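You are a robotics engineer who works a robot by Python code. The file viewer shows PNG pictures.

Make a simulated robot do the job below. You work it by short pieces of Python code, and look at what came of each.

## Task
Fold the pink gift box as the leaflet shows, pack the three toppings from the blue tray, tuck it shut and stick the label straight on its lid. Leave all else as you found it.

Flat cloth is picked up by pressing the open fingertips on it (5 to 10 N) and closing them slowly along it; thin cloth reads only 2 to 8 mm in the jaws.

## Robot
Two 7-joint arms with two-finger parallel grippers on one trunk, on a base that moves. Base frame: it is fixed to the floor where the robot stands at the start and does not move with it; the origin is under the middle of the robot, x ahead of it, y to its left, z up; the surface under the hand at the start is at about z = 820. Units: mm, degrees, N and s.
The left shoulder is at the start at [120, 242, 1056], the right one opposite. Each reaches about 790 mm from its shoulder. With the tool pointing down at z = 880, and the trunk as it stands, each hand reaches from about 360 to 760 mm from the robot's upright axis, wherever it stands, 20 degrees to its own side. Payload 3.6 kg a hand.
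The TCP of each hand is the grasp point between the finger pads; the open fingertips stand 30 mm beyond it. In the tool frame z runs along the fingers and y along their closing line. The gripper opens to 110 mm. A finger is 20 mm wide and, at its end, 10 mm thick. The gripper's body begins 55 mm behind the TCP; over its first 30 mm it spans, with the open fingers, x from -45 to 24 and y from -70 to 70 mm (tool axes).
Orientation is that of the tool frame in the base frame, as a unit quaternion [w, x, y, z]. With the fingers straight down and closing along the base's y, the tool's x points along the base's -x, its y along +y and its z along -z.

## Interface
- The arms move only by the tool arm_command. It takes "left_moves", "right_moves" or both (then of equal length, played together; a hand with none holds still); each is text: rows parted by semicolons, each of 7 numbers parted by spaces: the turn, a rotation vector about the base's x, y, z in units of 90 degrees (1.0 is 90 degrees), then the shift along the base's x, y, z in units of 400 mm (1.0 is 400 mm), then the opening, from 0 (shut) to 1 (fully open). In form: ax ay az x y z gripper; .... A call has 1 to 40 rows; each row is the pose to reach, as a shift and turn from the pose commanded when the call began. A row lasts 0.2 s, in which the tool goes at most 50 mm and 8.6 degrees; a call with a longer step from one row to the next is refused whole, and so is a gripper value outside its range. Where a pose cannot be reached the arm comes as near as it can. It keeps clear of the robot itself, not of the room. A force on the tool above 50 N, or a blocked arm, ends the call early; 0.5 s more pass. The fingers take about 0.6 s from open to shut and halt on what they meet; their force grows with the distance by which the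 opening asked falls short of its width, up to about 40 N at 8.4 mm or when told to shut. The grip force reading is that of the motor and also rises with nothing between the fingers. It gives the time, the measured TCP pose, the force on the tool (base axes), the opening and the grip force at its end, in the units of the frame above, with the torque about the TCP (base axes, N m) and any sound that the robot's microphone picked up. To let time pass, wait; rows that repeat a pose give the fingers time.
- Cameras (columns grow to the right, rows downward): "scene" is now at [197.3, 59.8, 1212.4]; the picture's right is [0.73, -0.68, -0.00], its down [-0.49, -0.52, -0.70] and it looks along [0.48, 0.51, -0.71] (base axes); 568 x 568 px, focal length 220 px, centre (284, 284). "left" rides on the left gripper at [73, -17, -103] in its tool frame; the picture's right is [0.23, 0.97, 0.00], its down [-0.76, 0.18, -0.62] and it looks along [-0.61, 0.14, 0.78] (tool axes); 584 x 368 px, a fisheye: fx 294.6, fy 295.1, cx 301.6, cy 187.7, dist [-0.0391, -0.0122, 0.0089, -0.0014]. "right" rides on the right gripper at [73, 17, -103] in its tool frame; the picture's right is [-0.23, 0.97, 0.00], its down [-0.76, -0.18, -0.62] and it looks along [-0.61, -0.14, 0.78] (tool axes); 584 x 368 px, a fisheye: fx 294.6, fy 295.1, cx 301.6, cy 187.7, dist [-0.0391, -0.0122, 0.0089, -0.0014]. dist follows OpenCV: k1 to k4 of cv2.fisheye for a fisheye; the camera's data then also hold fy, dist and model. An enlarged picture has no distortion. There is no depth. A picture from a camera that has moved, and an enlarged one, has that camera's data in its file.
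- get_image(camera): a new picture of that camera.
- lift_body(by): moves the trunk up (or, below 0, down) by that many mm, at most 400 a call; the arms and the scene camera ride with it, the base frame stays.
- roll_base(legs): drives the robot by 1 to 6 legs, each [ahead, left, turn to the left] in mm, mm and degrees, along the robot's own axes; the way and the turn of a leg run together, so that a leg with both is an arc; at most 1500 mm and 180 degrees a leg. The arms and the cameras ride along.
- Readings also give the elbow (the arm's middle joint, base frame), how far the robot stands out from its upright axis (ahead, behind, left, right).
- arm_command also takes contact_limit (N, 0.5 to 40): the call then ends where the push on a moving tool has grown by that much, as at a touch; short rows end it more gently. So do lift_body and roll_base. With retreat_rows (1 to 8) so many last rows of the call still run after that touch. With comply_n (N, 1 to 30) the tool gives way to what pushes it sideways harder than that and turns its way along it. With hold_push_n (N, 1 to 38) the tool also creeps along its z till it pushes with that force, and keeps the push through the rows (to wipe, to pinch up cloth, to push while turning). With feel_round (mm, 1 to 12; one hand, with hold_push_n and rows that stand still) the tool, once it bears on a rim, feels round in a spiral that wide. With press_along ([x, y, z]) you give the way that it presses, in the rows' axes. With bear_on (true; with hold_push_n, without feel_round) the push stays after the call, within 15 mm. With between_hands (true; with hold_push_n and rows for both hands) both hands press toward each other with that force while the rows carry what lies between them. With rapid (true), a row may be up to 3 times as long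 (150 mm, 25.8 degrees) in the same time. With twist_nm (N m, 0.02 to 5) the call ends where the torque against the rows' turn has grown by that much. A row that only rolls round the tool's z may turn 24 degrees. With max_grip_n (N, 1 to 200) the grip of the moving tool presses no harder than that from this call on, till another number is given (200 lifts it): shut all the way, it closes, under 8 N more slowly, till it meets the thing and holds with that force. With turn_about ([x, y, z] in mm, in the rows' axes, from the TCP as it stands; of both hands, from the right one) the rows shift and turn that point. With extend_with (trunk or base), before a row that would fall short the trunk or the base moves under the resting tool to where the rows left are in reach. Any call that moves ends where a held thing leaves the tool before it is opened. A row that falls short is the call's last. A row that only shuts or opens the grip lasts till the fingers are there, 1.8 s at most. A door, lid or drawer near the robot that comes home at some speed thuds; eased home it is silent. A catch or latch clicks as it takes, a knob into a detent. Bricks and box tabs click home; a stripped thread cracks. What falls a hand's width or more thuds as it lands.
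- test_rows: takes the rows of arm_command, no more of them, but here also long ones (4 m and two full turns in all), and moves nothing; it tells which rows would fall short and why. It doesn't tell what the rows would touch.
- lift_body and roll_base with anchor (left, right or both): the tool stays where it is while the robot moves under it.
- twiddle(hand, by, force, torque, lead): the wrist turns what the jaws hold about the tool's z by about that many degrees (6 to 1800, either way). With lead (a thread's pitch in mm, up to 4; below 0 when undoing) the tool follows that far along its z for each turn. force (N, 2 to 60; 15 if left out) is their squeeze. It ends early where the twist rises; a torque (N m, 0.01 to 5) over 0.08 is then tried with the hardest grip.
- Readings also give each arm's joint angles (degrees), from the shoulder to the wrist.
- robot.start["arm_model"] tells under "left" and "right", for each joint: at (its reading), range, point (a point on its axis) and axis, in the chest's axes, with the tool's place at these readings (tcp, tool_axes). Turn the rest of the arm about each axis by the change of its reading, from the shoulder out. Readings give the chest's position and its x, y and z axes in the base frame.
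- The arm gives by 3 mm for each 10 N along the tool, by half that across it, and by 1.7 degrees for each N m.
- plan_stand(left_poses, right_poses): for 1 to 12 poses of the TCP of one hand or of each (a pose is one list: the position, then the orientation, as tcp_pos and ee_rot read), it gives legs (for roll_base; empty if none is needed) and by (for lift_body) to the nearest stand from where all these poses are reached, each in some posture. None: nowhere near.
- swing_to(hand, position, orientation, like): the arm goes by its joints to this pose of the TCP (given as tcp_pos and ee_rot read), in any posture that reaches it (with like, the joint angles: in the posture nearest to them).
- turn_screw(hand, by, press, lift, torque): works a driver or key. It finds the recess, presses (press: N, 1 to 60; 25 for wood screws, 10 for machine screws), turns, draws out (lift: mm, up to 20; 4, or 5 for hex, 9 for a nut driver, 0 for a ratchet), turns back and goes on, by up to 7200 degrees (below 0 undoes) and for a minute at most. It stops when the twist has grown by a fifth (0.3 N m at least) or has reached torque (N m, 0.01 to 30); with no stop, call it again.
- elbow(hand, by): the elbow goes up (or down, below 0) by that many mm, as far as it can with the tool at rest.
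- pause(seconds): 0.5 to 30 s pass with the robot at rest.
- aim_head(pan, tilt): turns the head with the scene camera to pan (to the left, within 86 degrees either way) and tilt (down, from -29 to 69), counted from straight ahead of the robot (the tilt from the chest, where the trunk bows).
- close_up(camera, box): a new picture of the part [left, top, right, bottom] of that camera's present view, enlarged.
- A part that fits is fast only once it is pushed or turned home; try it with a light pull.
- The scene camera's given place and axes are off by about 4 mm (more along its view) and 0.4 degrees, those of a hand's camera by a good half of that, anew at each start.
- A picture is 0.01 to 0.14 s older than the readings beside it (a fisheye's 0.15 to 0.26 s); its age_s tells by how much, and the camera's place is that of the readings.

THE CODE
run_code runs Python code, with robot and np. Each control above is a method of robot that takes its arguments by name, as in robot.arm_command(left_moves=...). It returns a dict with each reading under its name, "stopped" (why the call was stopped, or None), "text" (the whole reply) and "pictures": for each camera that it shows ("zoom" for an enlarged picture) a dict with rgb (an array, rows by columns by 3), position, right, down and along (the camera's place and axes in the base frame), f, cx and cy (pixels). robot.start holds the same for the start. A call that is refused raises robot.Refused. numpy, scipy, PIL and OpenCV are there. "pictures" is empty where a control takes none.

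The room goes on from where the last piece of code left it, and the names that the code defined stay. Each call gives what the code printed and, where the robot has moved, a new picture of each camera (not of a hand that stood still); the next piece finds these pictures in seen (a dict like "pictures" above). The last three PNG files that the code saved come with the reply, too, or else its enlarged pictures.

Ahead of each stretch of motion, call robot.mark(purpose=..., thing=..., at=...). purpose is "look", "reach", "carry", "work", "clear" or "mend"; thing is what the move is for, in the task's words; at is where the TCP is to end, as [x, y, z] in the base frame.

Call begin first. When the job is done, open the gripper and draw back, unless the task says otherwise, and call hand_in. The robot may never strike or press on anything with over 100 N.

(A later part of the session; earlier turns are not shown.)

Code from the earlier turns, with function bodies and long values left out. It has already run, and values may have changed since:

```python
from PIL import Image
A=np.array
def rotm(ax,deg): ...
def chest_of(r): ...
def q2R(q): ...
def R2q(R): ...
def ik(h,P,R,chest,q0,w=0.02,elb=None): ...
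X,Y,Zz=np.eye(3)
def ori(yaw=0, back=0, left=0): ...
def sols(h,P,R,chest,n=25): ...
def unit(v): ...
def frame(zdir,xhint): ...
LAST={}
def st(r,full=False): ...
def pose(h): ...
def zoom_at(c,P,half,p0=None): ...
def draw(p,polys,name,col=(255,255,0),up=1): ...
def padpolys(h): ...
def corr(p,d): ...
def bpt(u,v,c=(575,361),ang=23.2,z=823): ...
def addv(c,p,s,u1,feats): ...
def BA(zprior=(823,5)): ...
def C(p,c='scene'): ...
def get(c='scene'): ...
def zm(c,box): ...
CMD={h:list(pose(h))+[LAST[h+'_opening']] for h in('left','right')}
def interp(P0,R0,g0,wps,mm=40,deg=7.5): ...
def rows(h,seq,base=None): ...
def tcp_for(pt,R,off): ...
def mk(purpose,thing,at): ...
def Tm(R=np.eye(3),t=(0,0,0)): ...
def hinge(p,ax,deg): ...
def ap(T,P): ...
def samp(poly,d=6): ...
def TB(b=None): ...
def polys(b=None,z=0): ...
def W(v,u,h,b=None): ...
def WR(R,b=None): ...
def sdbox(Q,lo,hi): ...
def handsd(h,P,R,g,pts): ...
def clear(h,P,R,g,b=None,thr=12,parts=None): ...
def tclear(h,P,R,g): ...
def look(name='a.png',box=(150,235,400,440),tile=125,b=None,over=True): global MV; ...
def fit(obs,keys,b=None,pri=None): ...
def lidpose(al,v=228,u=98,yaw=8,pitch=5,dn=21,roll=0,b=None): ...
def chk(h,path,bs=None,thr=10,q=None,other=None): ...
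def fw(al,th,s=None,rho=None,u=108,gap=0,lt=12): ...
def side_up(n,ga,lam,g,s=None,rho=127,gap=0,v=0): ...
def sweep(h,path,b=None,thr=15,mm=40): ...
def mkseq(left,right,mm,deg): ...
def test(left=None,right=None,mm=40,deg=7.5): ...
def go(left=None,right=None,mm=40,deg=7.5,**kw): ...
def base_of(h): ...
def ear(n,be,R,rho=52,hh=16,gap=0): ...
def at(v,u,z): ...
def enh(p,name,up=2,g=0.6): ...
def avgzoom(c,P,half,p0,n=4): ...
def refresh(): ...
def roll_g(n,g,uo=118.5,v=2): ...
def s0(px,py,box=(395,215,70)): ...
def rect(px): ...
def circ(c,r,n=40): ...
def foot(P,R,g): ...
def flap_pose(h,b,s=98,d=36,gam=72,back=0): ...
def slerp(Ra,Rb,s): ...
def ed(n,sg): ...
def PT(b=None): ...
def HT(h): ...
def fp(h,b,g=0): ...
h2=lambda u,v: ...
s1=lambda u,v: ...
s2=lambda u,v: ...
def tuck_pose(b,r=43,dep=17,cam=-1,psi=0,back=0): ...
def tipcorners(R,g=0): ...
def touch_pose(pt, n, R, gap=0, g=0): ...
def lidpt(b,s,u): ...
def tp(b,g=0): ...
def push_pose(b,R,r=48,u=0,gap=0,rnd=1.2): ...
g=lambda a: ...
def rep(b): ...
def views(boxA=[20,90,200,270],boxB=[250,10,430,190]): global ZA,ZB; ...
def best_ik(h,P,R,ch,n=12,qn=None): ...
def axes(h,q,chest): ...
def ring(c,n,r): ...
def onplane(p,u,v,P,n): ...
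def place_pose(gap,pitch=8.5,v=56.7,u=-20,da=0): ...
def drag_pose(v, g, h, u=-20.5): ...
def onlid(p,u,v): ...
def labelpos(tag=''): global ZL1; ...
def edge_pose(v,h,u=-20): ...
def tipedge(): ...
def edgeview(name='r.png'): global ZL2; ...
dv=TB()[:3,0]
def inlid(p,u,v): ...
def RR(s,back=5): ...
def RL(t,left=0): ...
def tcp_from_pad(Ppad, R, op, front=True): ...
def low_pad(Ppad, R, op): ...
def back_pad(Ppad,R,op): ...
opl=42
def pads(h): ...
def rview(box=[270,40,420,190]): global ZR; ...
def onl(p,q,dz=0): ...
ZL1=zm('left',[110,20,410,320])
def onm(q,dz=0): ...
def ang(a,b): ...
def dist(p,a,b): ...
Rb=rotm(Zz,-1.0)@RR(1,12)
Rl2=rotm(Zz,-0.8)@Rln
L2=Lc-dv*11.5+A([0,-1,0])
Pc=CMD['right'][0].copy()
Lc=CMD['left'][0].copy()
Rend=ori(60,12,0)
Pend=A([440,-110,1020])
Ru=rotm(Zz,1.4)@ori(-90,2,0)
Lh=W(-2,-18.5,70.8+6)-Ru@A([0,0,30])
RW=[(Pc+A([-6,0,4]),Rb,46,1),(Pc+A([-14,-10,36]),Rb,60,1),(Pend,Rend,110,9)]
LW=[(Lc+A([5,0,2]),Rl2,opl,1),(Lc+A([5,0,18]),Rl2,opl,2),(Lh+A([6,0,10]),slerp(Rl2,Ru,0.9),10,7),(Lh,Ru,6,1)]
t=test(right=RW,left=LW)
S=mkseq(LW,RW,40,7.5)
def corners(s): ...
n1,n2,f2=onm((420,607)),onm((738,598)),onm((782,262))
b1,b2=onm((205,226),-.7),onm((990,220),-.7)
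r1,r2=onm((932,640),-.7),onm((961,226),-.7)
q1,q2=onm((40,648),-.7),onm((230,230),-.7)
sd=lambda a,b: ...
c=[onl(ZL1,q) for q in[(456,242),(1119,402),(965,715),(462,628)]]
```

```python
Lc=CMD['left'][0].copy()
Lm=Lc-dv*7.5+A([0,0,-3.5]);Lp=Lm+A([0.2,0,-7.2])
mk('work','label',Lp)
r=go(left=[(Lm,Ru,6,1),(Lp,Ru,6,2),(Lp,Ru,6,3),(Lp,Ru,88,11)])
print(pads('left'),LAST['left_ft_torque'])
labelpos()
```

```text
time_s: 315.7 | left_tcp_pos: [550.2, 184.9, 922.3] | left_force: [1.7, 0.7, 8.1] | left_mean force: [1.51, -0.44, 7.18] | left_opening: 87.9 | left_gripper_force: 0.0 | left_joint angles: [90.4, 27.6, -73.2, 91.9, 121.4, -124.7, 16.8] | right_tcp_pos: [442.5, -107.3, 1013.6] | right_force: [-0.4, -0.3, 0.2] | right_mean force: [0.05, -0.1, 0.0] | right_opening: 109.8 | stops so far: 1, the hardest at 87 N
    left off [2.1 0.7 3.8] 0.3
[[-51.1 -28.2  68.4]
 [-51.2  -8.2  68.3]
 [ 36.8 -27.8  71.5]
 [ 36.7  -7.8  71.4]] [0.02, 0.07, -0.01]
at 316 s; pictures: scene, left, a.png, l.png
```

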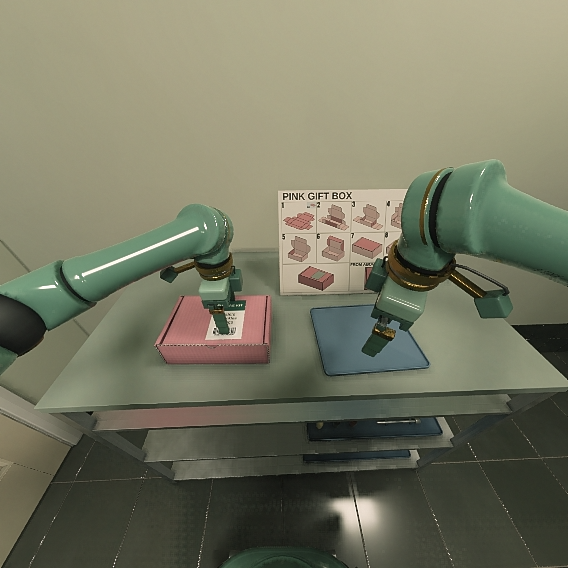

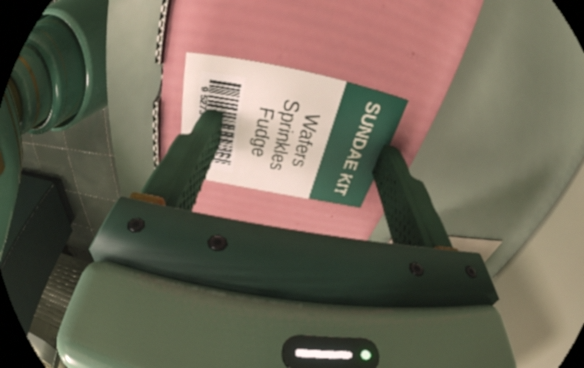

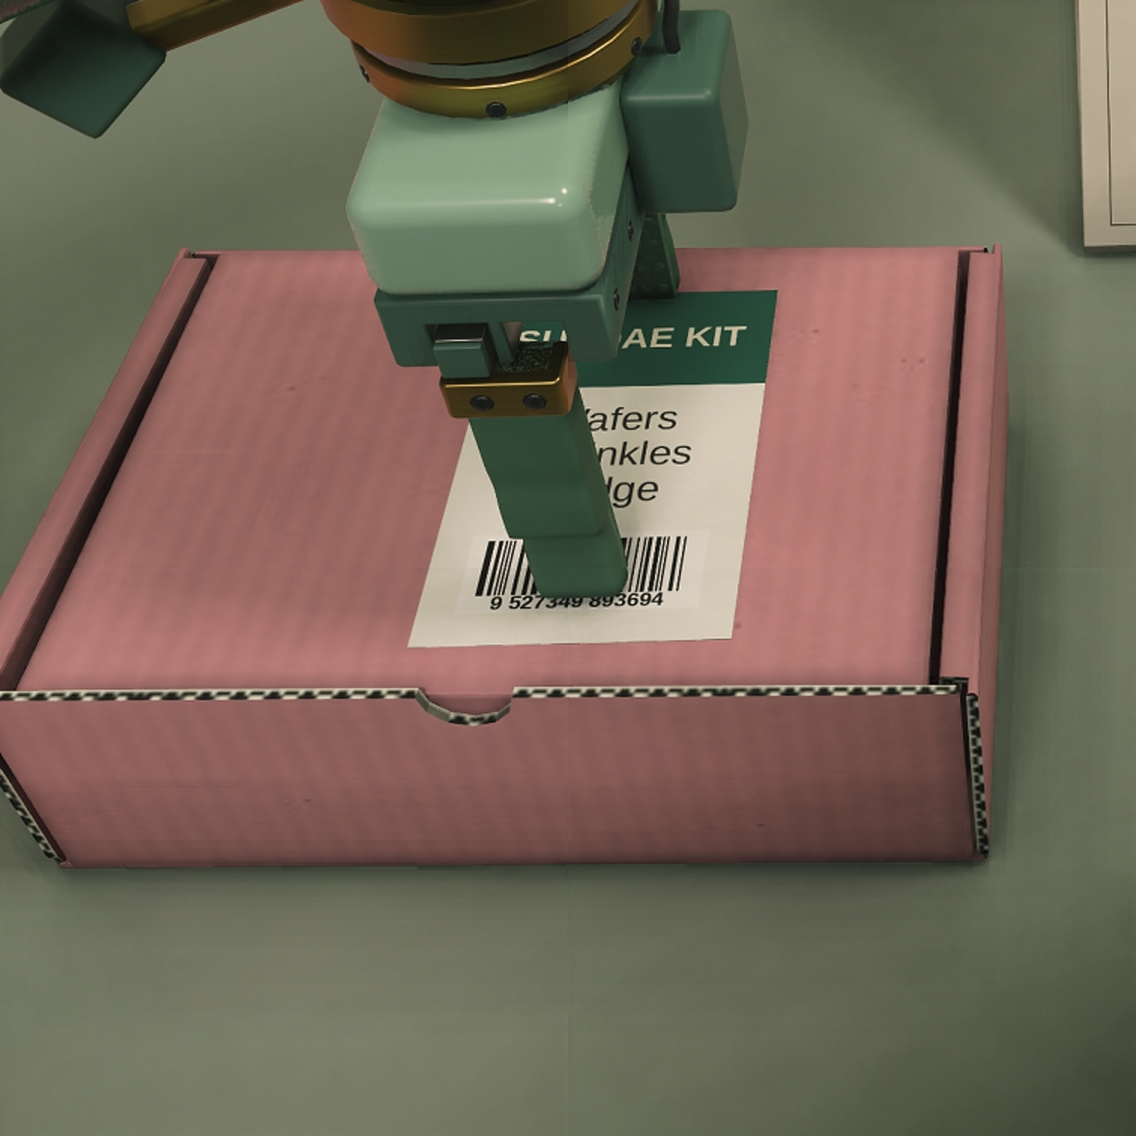

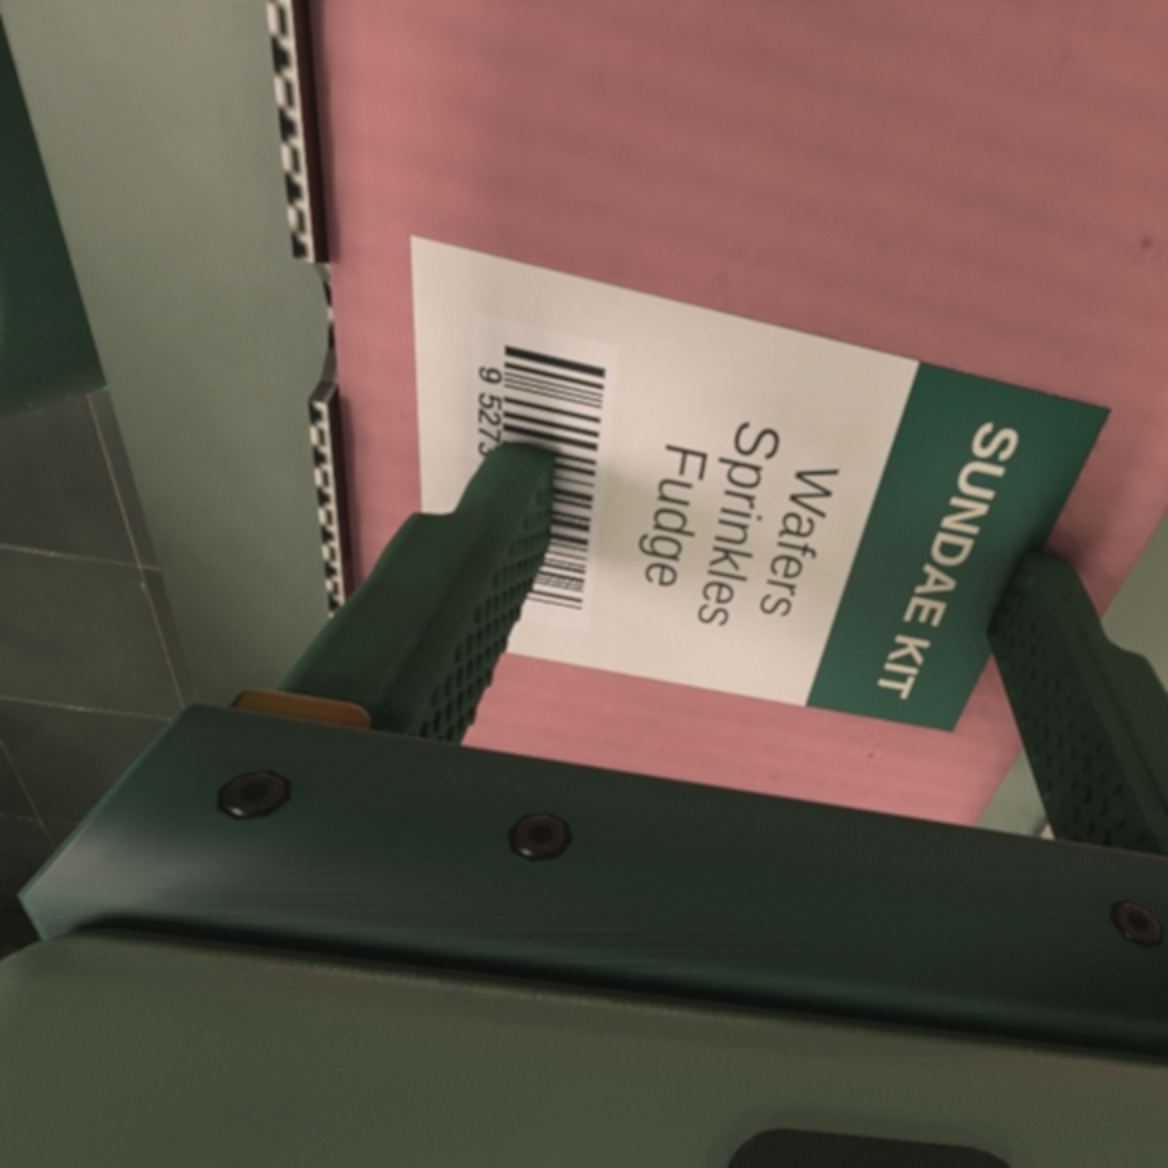

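```python
c=[onl(ZL1,q) for q in[(412,236),(1110,408),(951,731)]];cen=(c[0]+c[2])/2;print(np.array(c),cen)
Lc=CMD['left'][0].copy();tipc=np.mean(pads('left'),0);du=TB()[:3,1]
d=dv*(cen[0]+0.7-tipc[0])+du*(cen[1]+25-tipc[1]);print(d)
L1=Lc+d+A([0,0,7]);L2=Lc+d+A([0,0,-2.6])
mk('work','label',L2)
r=go(left=[(Lc+A([0,0,7]),Ru,88,1),(L1,Ru,84,2),(L2,Ru,84,2),(L2,Ru,84,1),(L2,Ru,8,9)])
print(pads('left'),LAST['left_ft_torque'])
labelpos()
```

```text
[[-75.3  19.5  67.7]
 [ 36.4  19.6  71.6]
 [ 36.7 -55.5  71.6]] [-19.3  -18.    69.65]
[-12.00301988  24.71613873   0.        ]
time_s: 319.2 | left_tcp_pos: [536.1, 210.1, 921.4] | left_force: [-1.6, 2.4, 12.0] | left_mean force: [-0.6, 0.28, 12.23] | left_opening: 8.2 | left_gripper_force: 1.1 | left_joint angles: [90.0, 32.8, -73.3, 97.1, 122.2, -124.2, 16.7] | right_tcp_pos: [440.7, -109.8, 1012.7] | right_force: [0.1, -0.2, -0.7] | right_mean force: [0.08, -0.01, 0.03] | right_opening: 109.8 | stops so far: 1, the hardest at 87 N
    left off [-0.   1.2  5.5] 0.2
[[-24.8  -2.4  68.9]
 [-24.9  17.6  68.9]
 [-16.6  -2.3  69.2]
 [-16.7  17.7  69.2]] [-0.01, 0.04, 0.0]
at 319 s; pictures: scene, left, a.png, l.png
```

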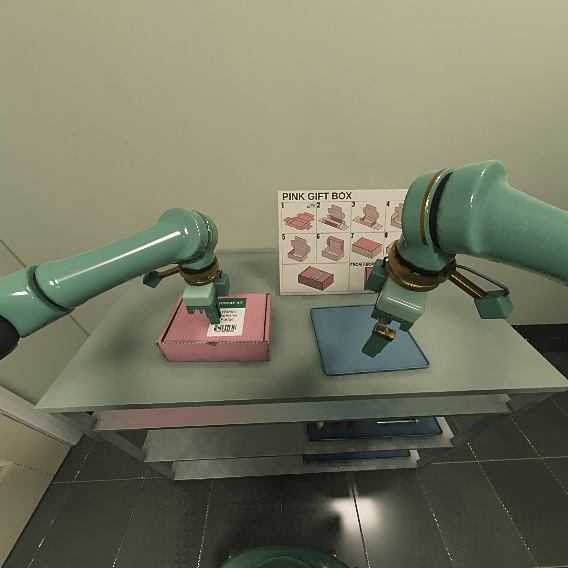

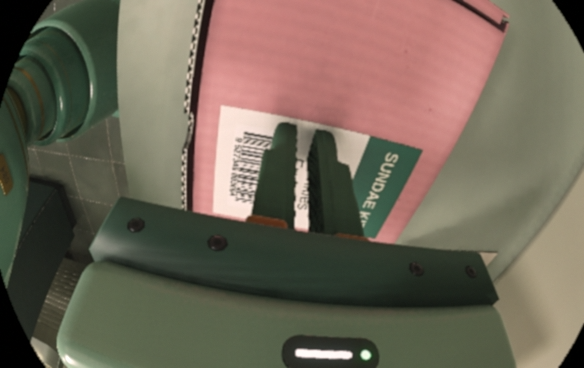

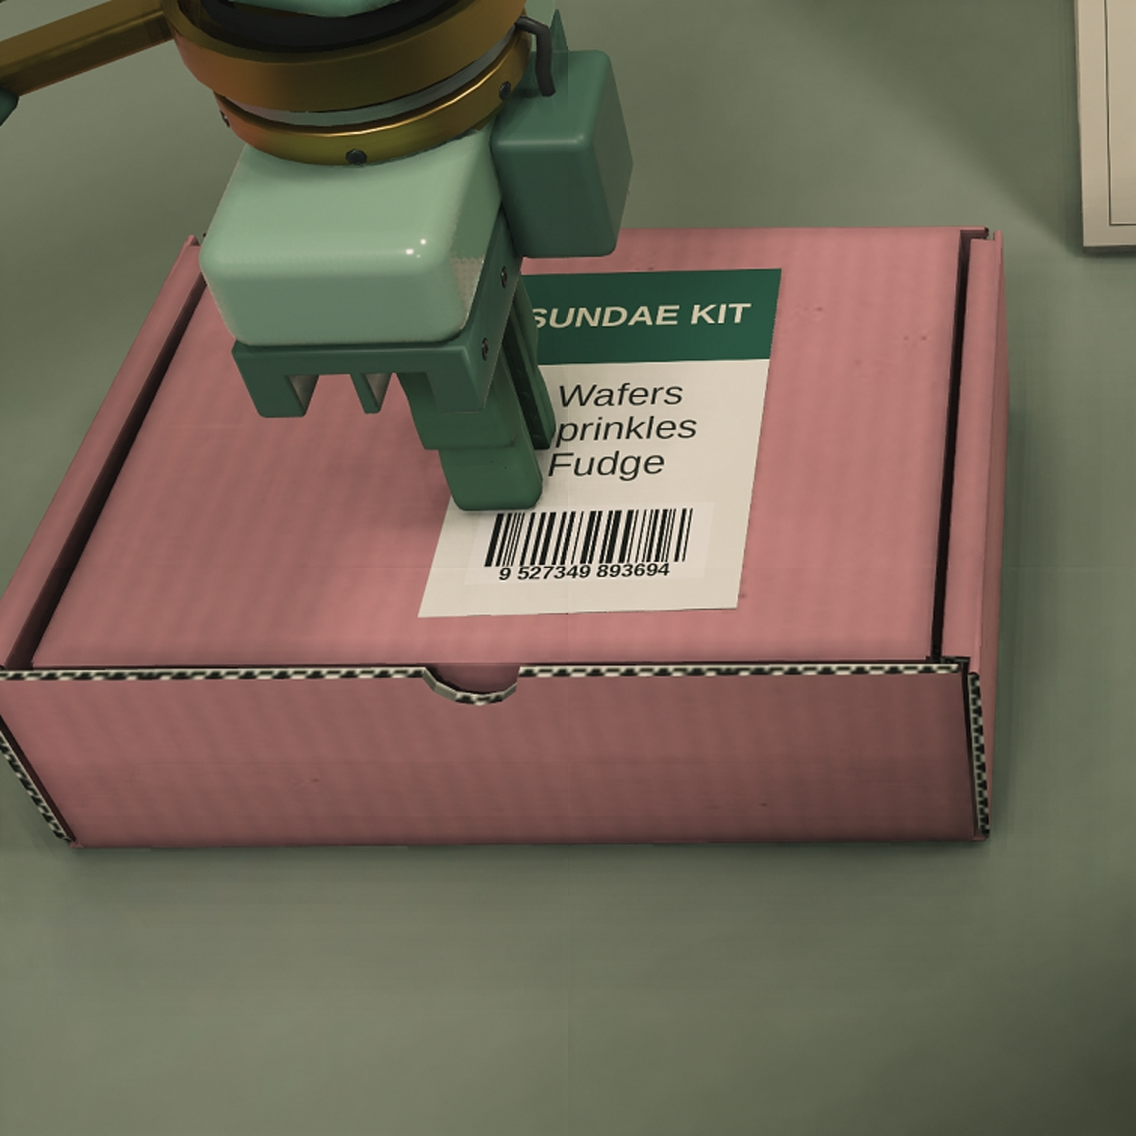

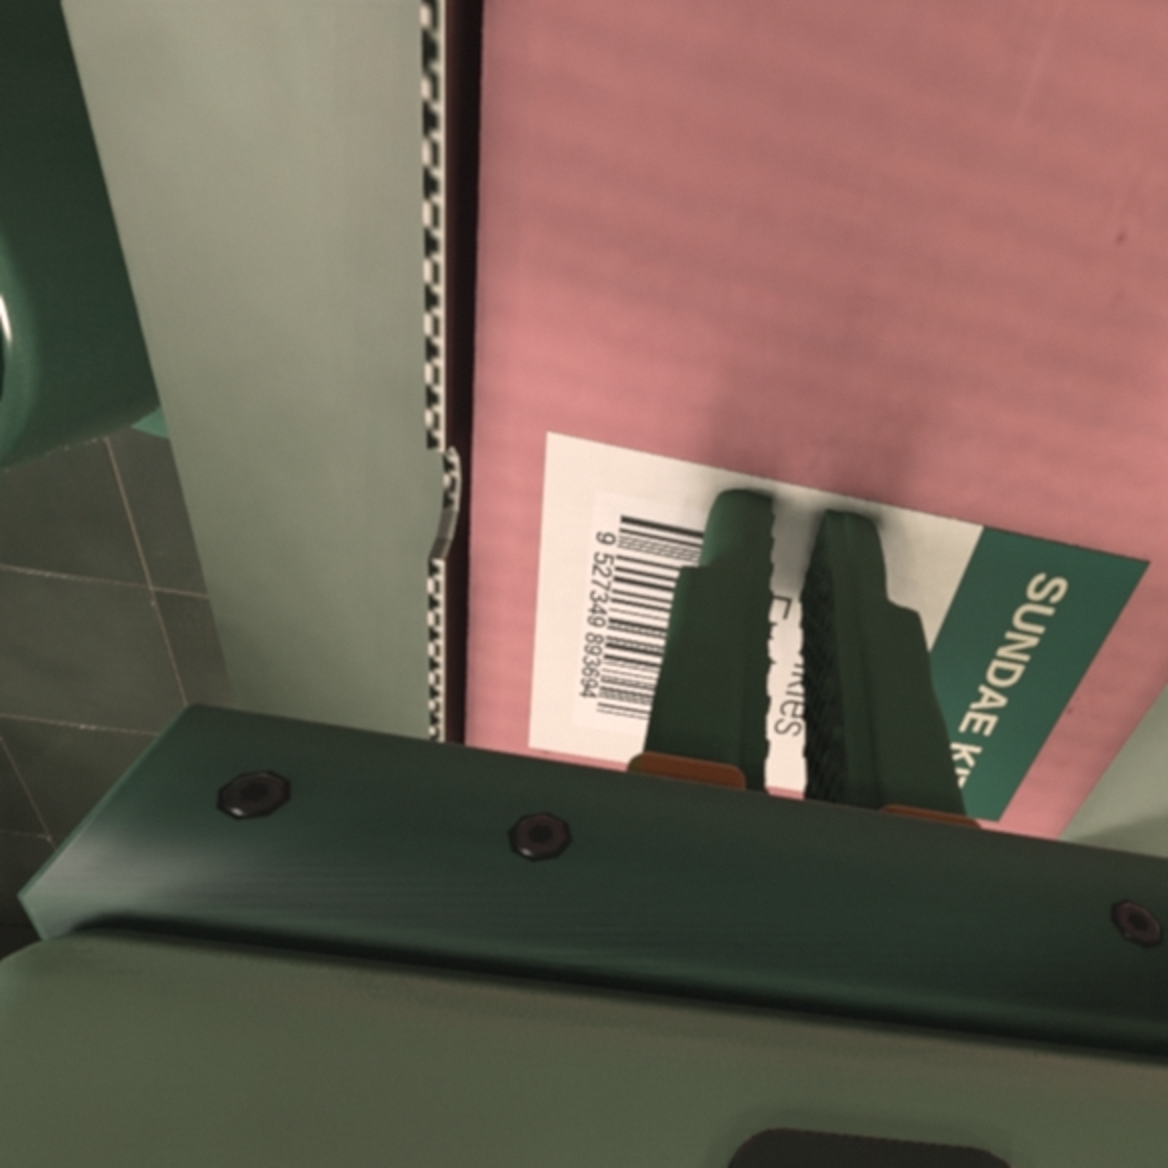

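```python
c=[onl(ZL1,q) for q in[(547,432),(1149,562),(999,820),(529,747)]];cen=np.mean(c,0);print(np.array(c),cen)
Lc=CMD['left'][0].copy();tipc=np.mean(pads('left'),0)
d=dv*(cen[0]-3.5-tipc[0])+du*(cen[1]-24-tipc[1]);print(d)
L1=Lc+d+A([0,0,9.5]);L2=Lc+d+A([0,0,0.2])
mk('work','label',L2)
r=go(left=[(Lc+A([0,0,9.5]),Ru,8,1),(L1,Ru,8,2),(L2,Ru,8,2),(L2,Ru,8,1),(L2,Ru,82,9)])
print(pads('left'),LAST['left_ft_torque'])
labelpos()
```

```text
[[-68.3  18.   67.9]
 [ 44.   18.   71.8]
 [ 44.8 -56.9  71.8]
 [-68.2 -57.5  67.9]] [-11.925 -19.6    69.85 ]
[  6.56649949 -51.10576493   0.        ]
time_s: 322.5 | left_tcp_pos: [543.1, 159.2, 922.4] | left_force: [0.6, 1.2, 11.7] | left_mean force: [1.4, 0.47, 10.73] | left_opening: 80.9 | left_gripper_force: 0.0 | left_joint angles: [90.6, 24.1, -74.2, 91.2, 121.0, -124.5, 19.4] | right_tcp_pos: [441.1, -109.6, 1012.4] | right_force: [-0.2, 0.3, -0.3] | right_mean force: [-0.07, -0.07, 0.27] | right_opening: 109.8 | stops so far: 1, the hardest at 87 N
    left off [0.4 1.4 6.3] 0.1
[[-55.4 -53.5  68.6]
 [-55.4 -33.5  68.6]
 [ 25.5 -53.4  71.4]
 [ 25.4 -33.4  71.4]] [0.07, 0.2, -0.03]
at 323 s; pictures: scene, left, a.png, l.png
```

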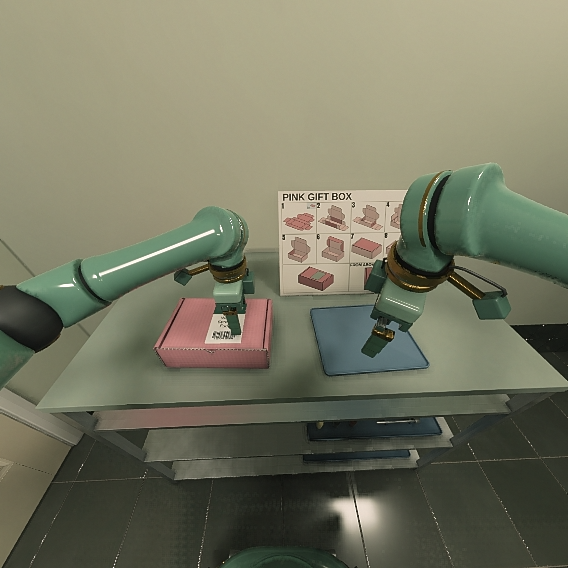

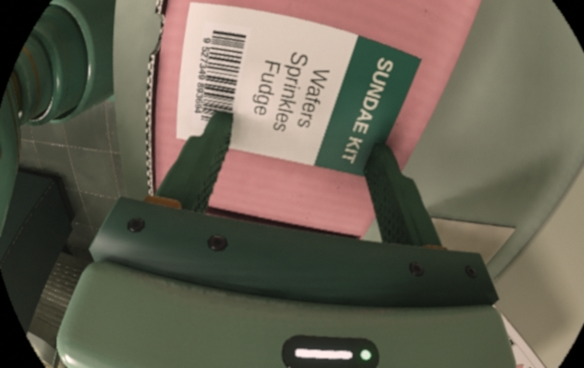

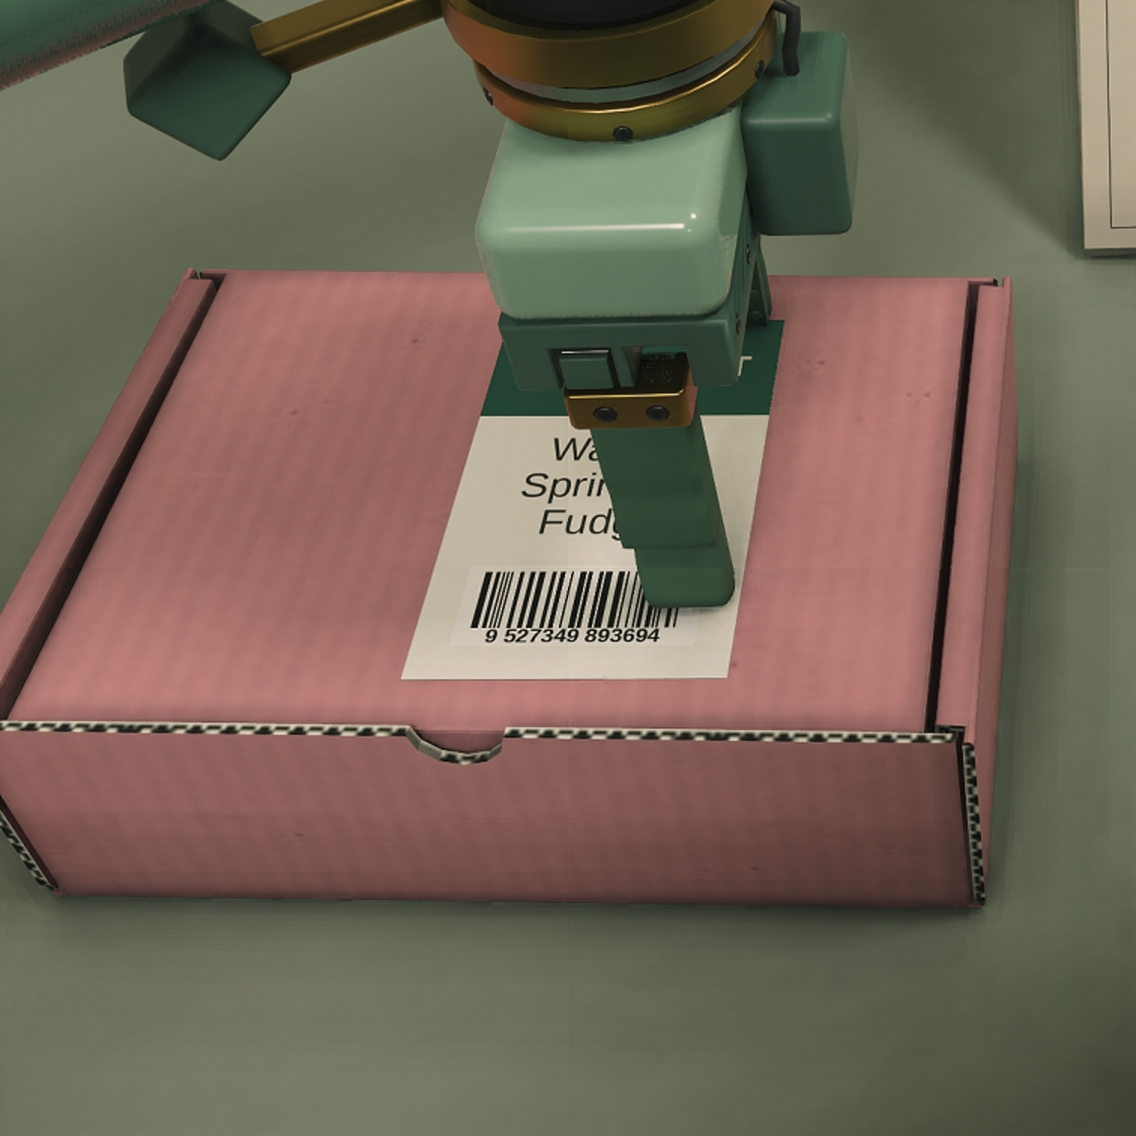

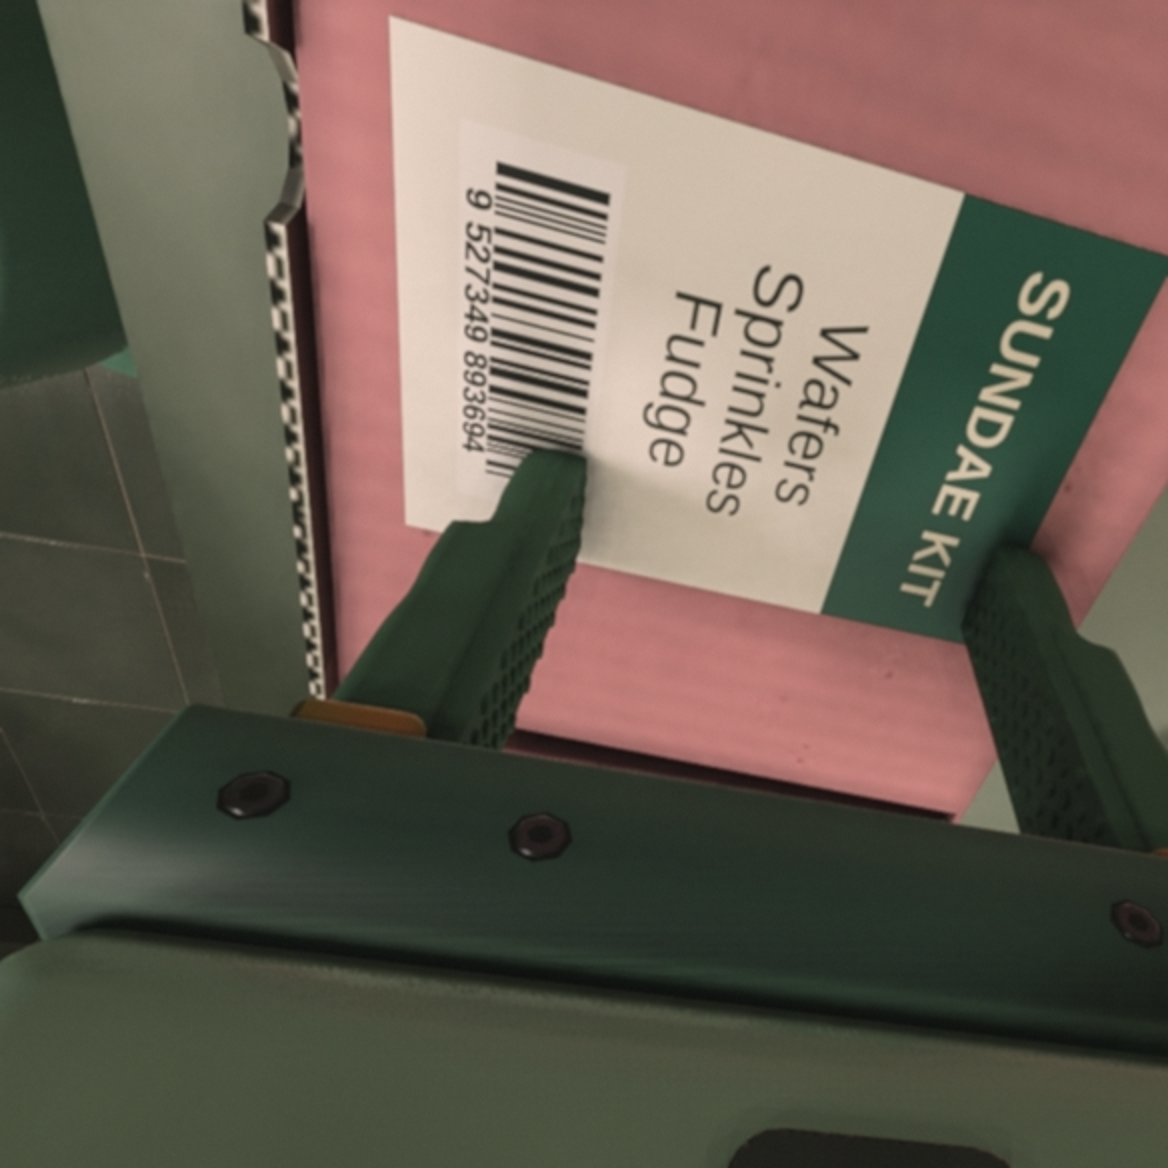

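```python
print(onl(ZL1,(406,525)),onl(ZL1,(391,16)))
Lc=CMD['left'][0].copy()
d=-dv*16.5
L2=Lc+d+A([0,0,-1.2])
mk('work','label',L2)
r=go(left=[(Lc+A([0,0,9]),Ru,82,1),(Lc+d+A([0,0,8.5]),Ru,82,1),(L2,Ru,82,2),(L2,Ru,82,2)])
print(pads('left'),LAST['left_ft_torque'])
Lend=A([450,370,1020]);Rlend=ori(-60,12,0)
LW=[(L2+A([0,0,14]),Ru,82,1),(L2+A([-4,8,50]),Ru,92,1),(Lend,Rlend,110,7)]
t=test(left=LW)
if 'every row' in t and not r['stopped']:
    mk('clear','pink gift box',Lend)
    r=go(left=LW)
    robot.pause(seconds=1.0)
    look('a.png',(148,275,278,375),tile=65,over=False)
```

```text
[-85.8 -56.   67.3] [-83.9  18.9  67.4]
time_s: 323.8 | left_tcp_pos: [525.7, 159.4, 922.5] | left_force: [-0.8, 1.6, 13.8] | left_mean force: [-1.21, 0.97, 14.03] | left_opening: 81.7 | left_gripper_force: 0.4 | left_joint angles: [90.8, 25.8, -75.4, 96.0, 121.6, -123.6, 22.3] | right_tcp_pos: [440.7, -109.6, 1012.5] | right_force: [-0.4, 0.3, -0.2] | right_mean force: [-0.21, -0.08, 0.15] | right_opening: 109.8 | stops so far: 1, the hardest at 87 N
    left off [-0.5  2.   7.6] 0.3
[[-73.  -53.   68.6]
 [-73.1 -33.   68.5]
 [  8.6 -52.9  71.7]
 [  8.6 -32.9  71.6]] [0.05, 0.08, -0.03]
9 rows: every row is in reach
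time_s: 326.1 | left_tcp_pos: [454.1, 369.1, 1022.5] | left_force: [0.0, 0.4, 1.1] | left_opening: 107.5 | left_gripper_force: 0.0 | left_joint angles: [102.9, 69.0, -71.6, 123.7, 133.1, -122.1, 36.6] | right_tcp_pos: [442.1, -108.3, 1012.3] | right_force: [1.1, 0.3, -0.4] | right_opening: 109.8 | stops so far: 1, the hardest at 87 N
    left off [ 4.1 -0.9  2.5] 0.3
at 327 s; pictures: scene, left, a.png
```

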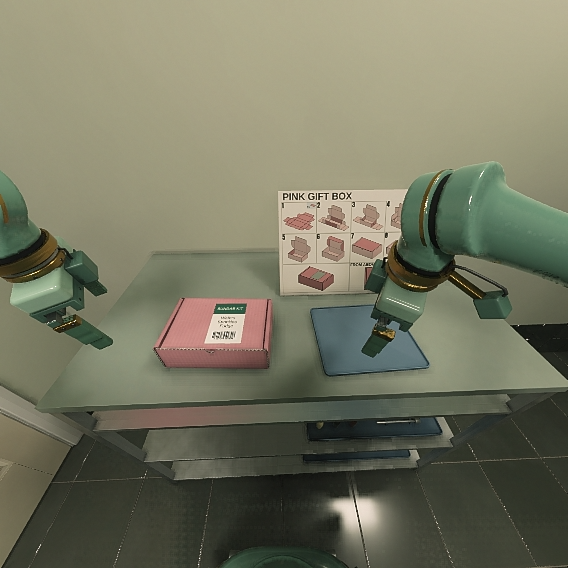

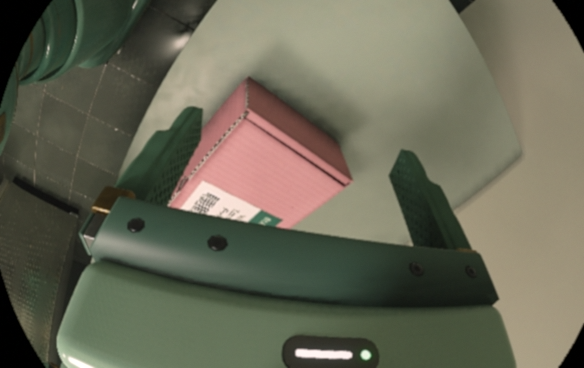

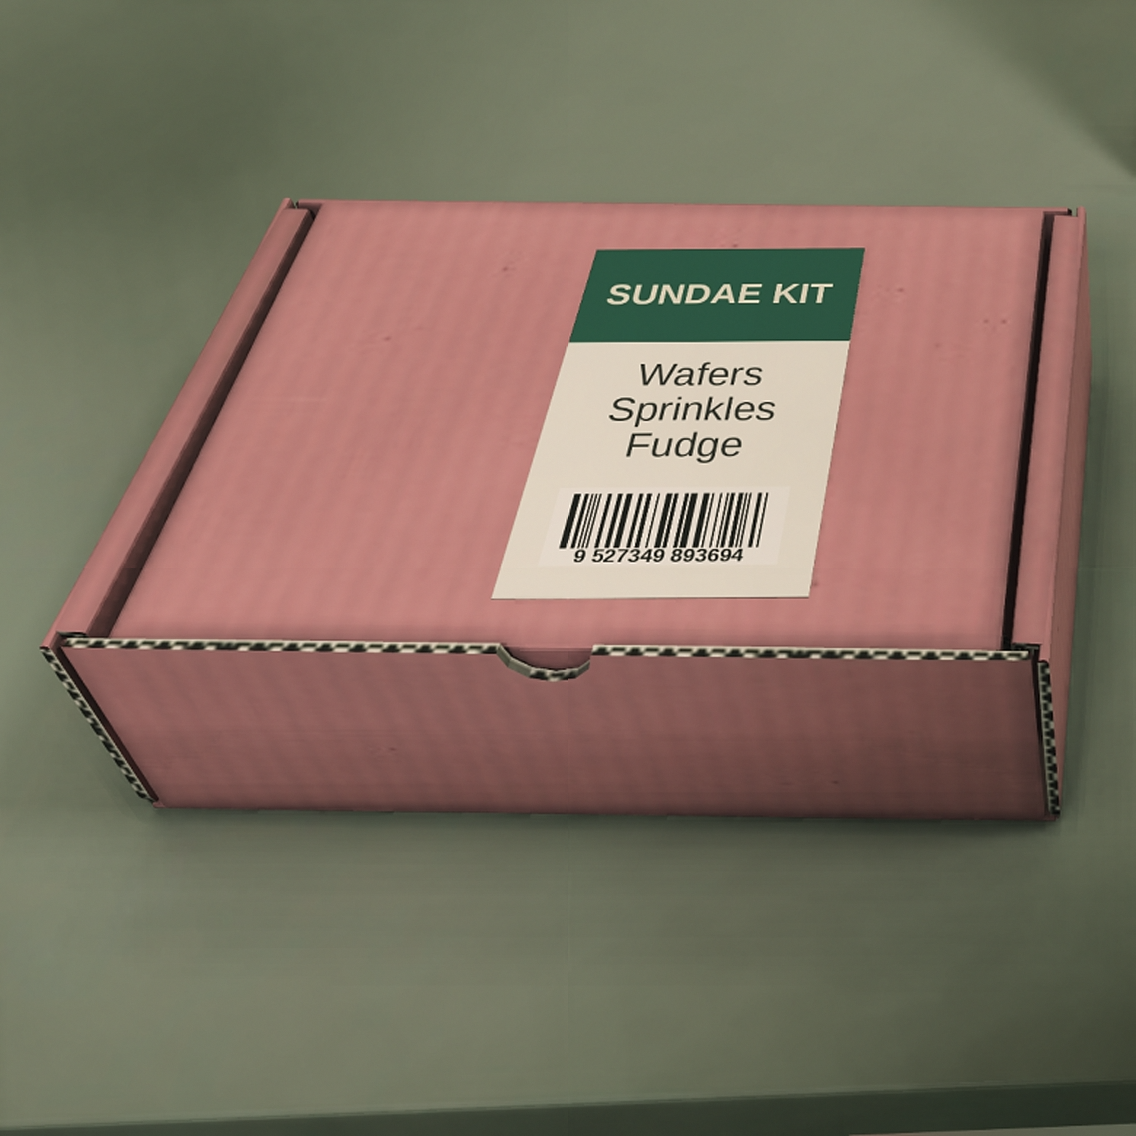

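```python
n1,n2,f1,f2=onm((492,598)),onm((809,597)),onm((597,250)),onm((864,248))
b1,b2=onm((297,201),-.7),onm((1070,209),-.7);r1,r2=onm((1001,647),-.7),onm((1044,213),-.7);q1,q2=onm((110,637),-.7),onm((323,205),-.7)
print('label',ang(n1,n2),ang(f1,f2),sd(n1,f1),sd(n2,f2),'| lid',ang(b1,b2),sd(r1,r2),sd(q1,q2))
print('back margin',dist(f1,b1,b2),dist(f2,b1,b2),'right',dist(n2,r1,r2),dist(f2,r1,r2),'left',dist(n1,q1,q2),dist(f1,q1,q2))
z=zm('left',[160,50,380,240]);Image.fromarray(z['rgb']).resize((1168,1168),Image.BICUBIC).save('l.png')
z=zm('right',[290,150,460,260]);Image.fromarray(z['rgb']).resize((1168,1168),Image.BICUBIC).save('r.png')
```

```text
label -1.57 -1.15 -1.45 -1.3 | lid -2.56 -2.75 -2.93
back margin 18.8 16.9 right 47.1 50.0 left 87.2 84.3
at 327 s; pictures: l.png, r.png
```

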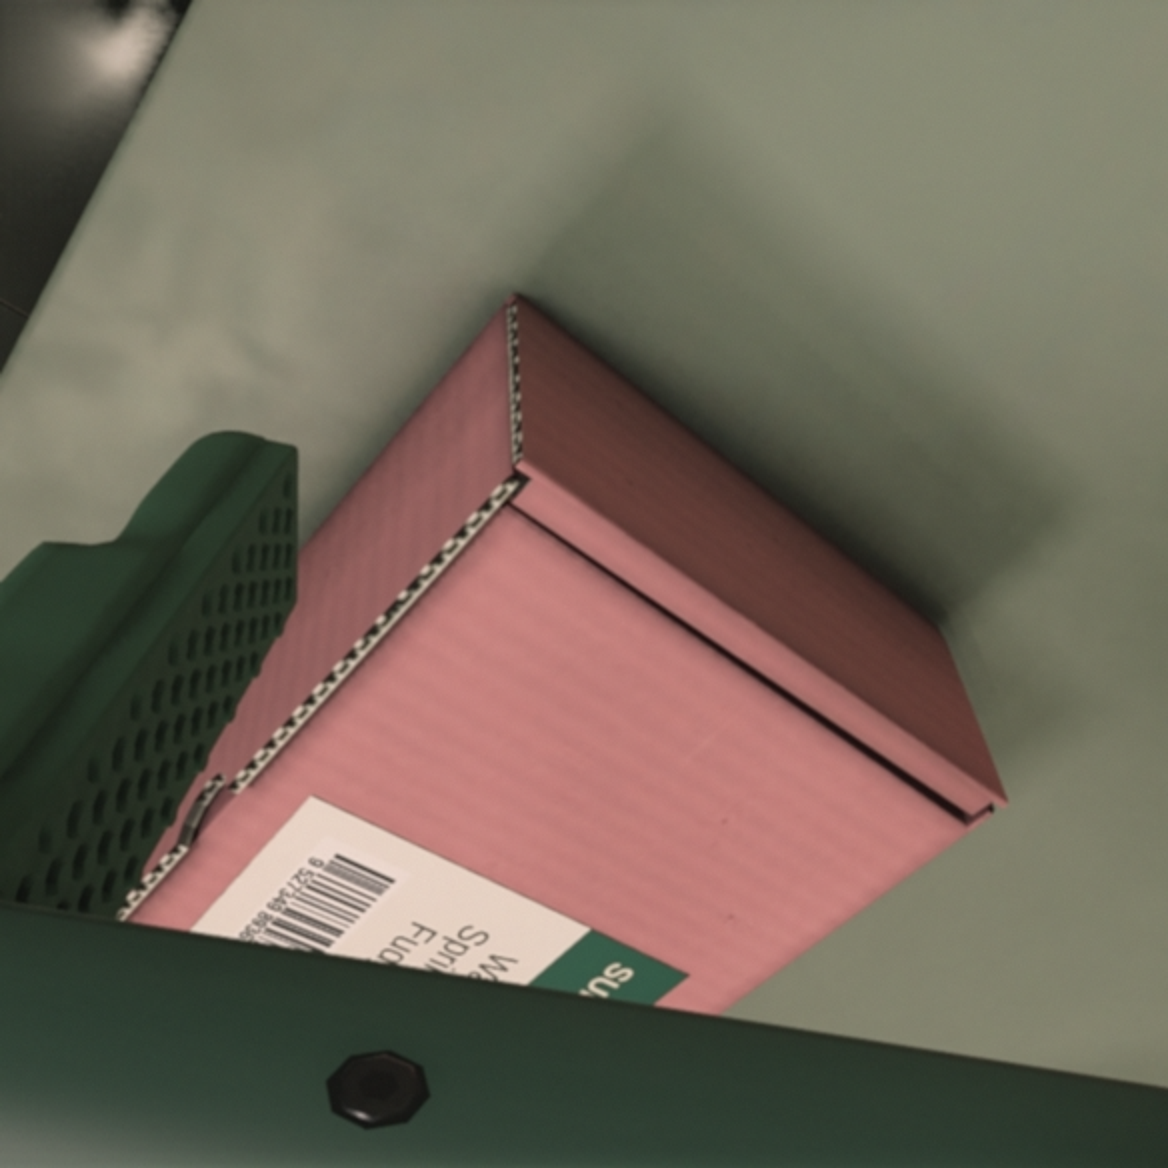

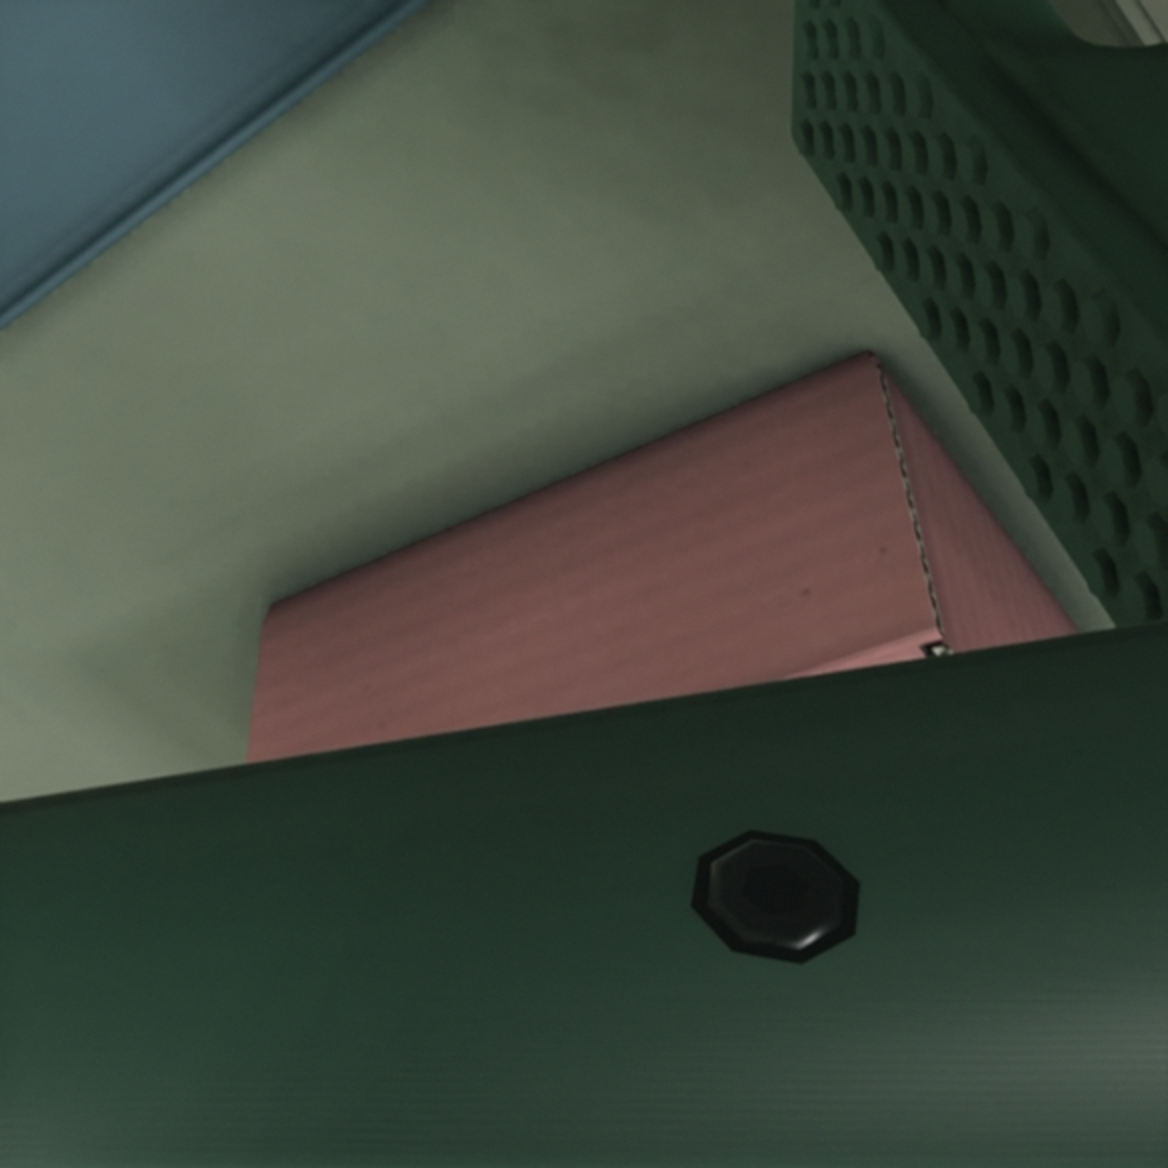

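Request:
hand_in()

```text
Handed in.
```

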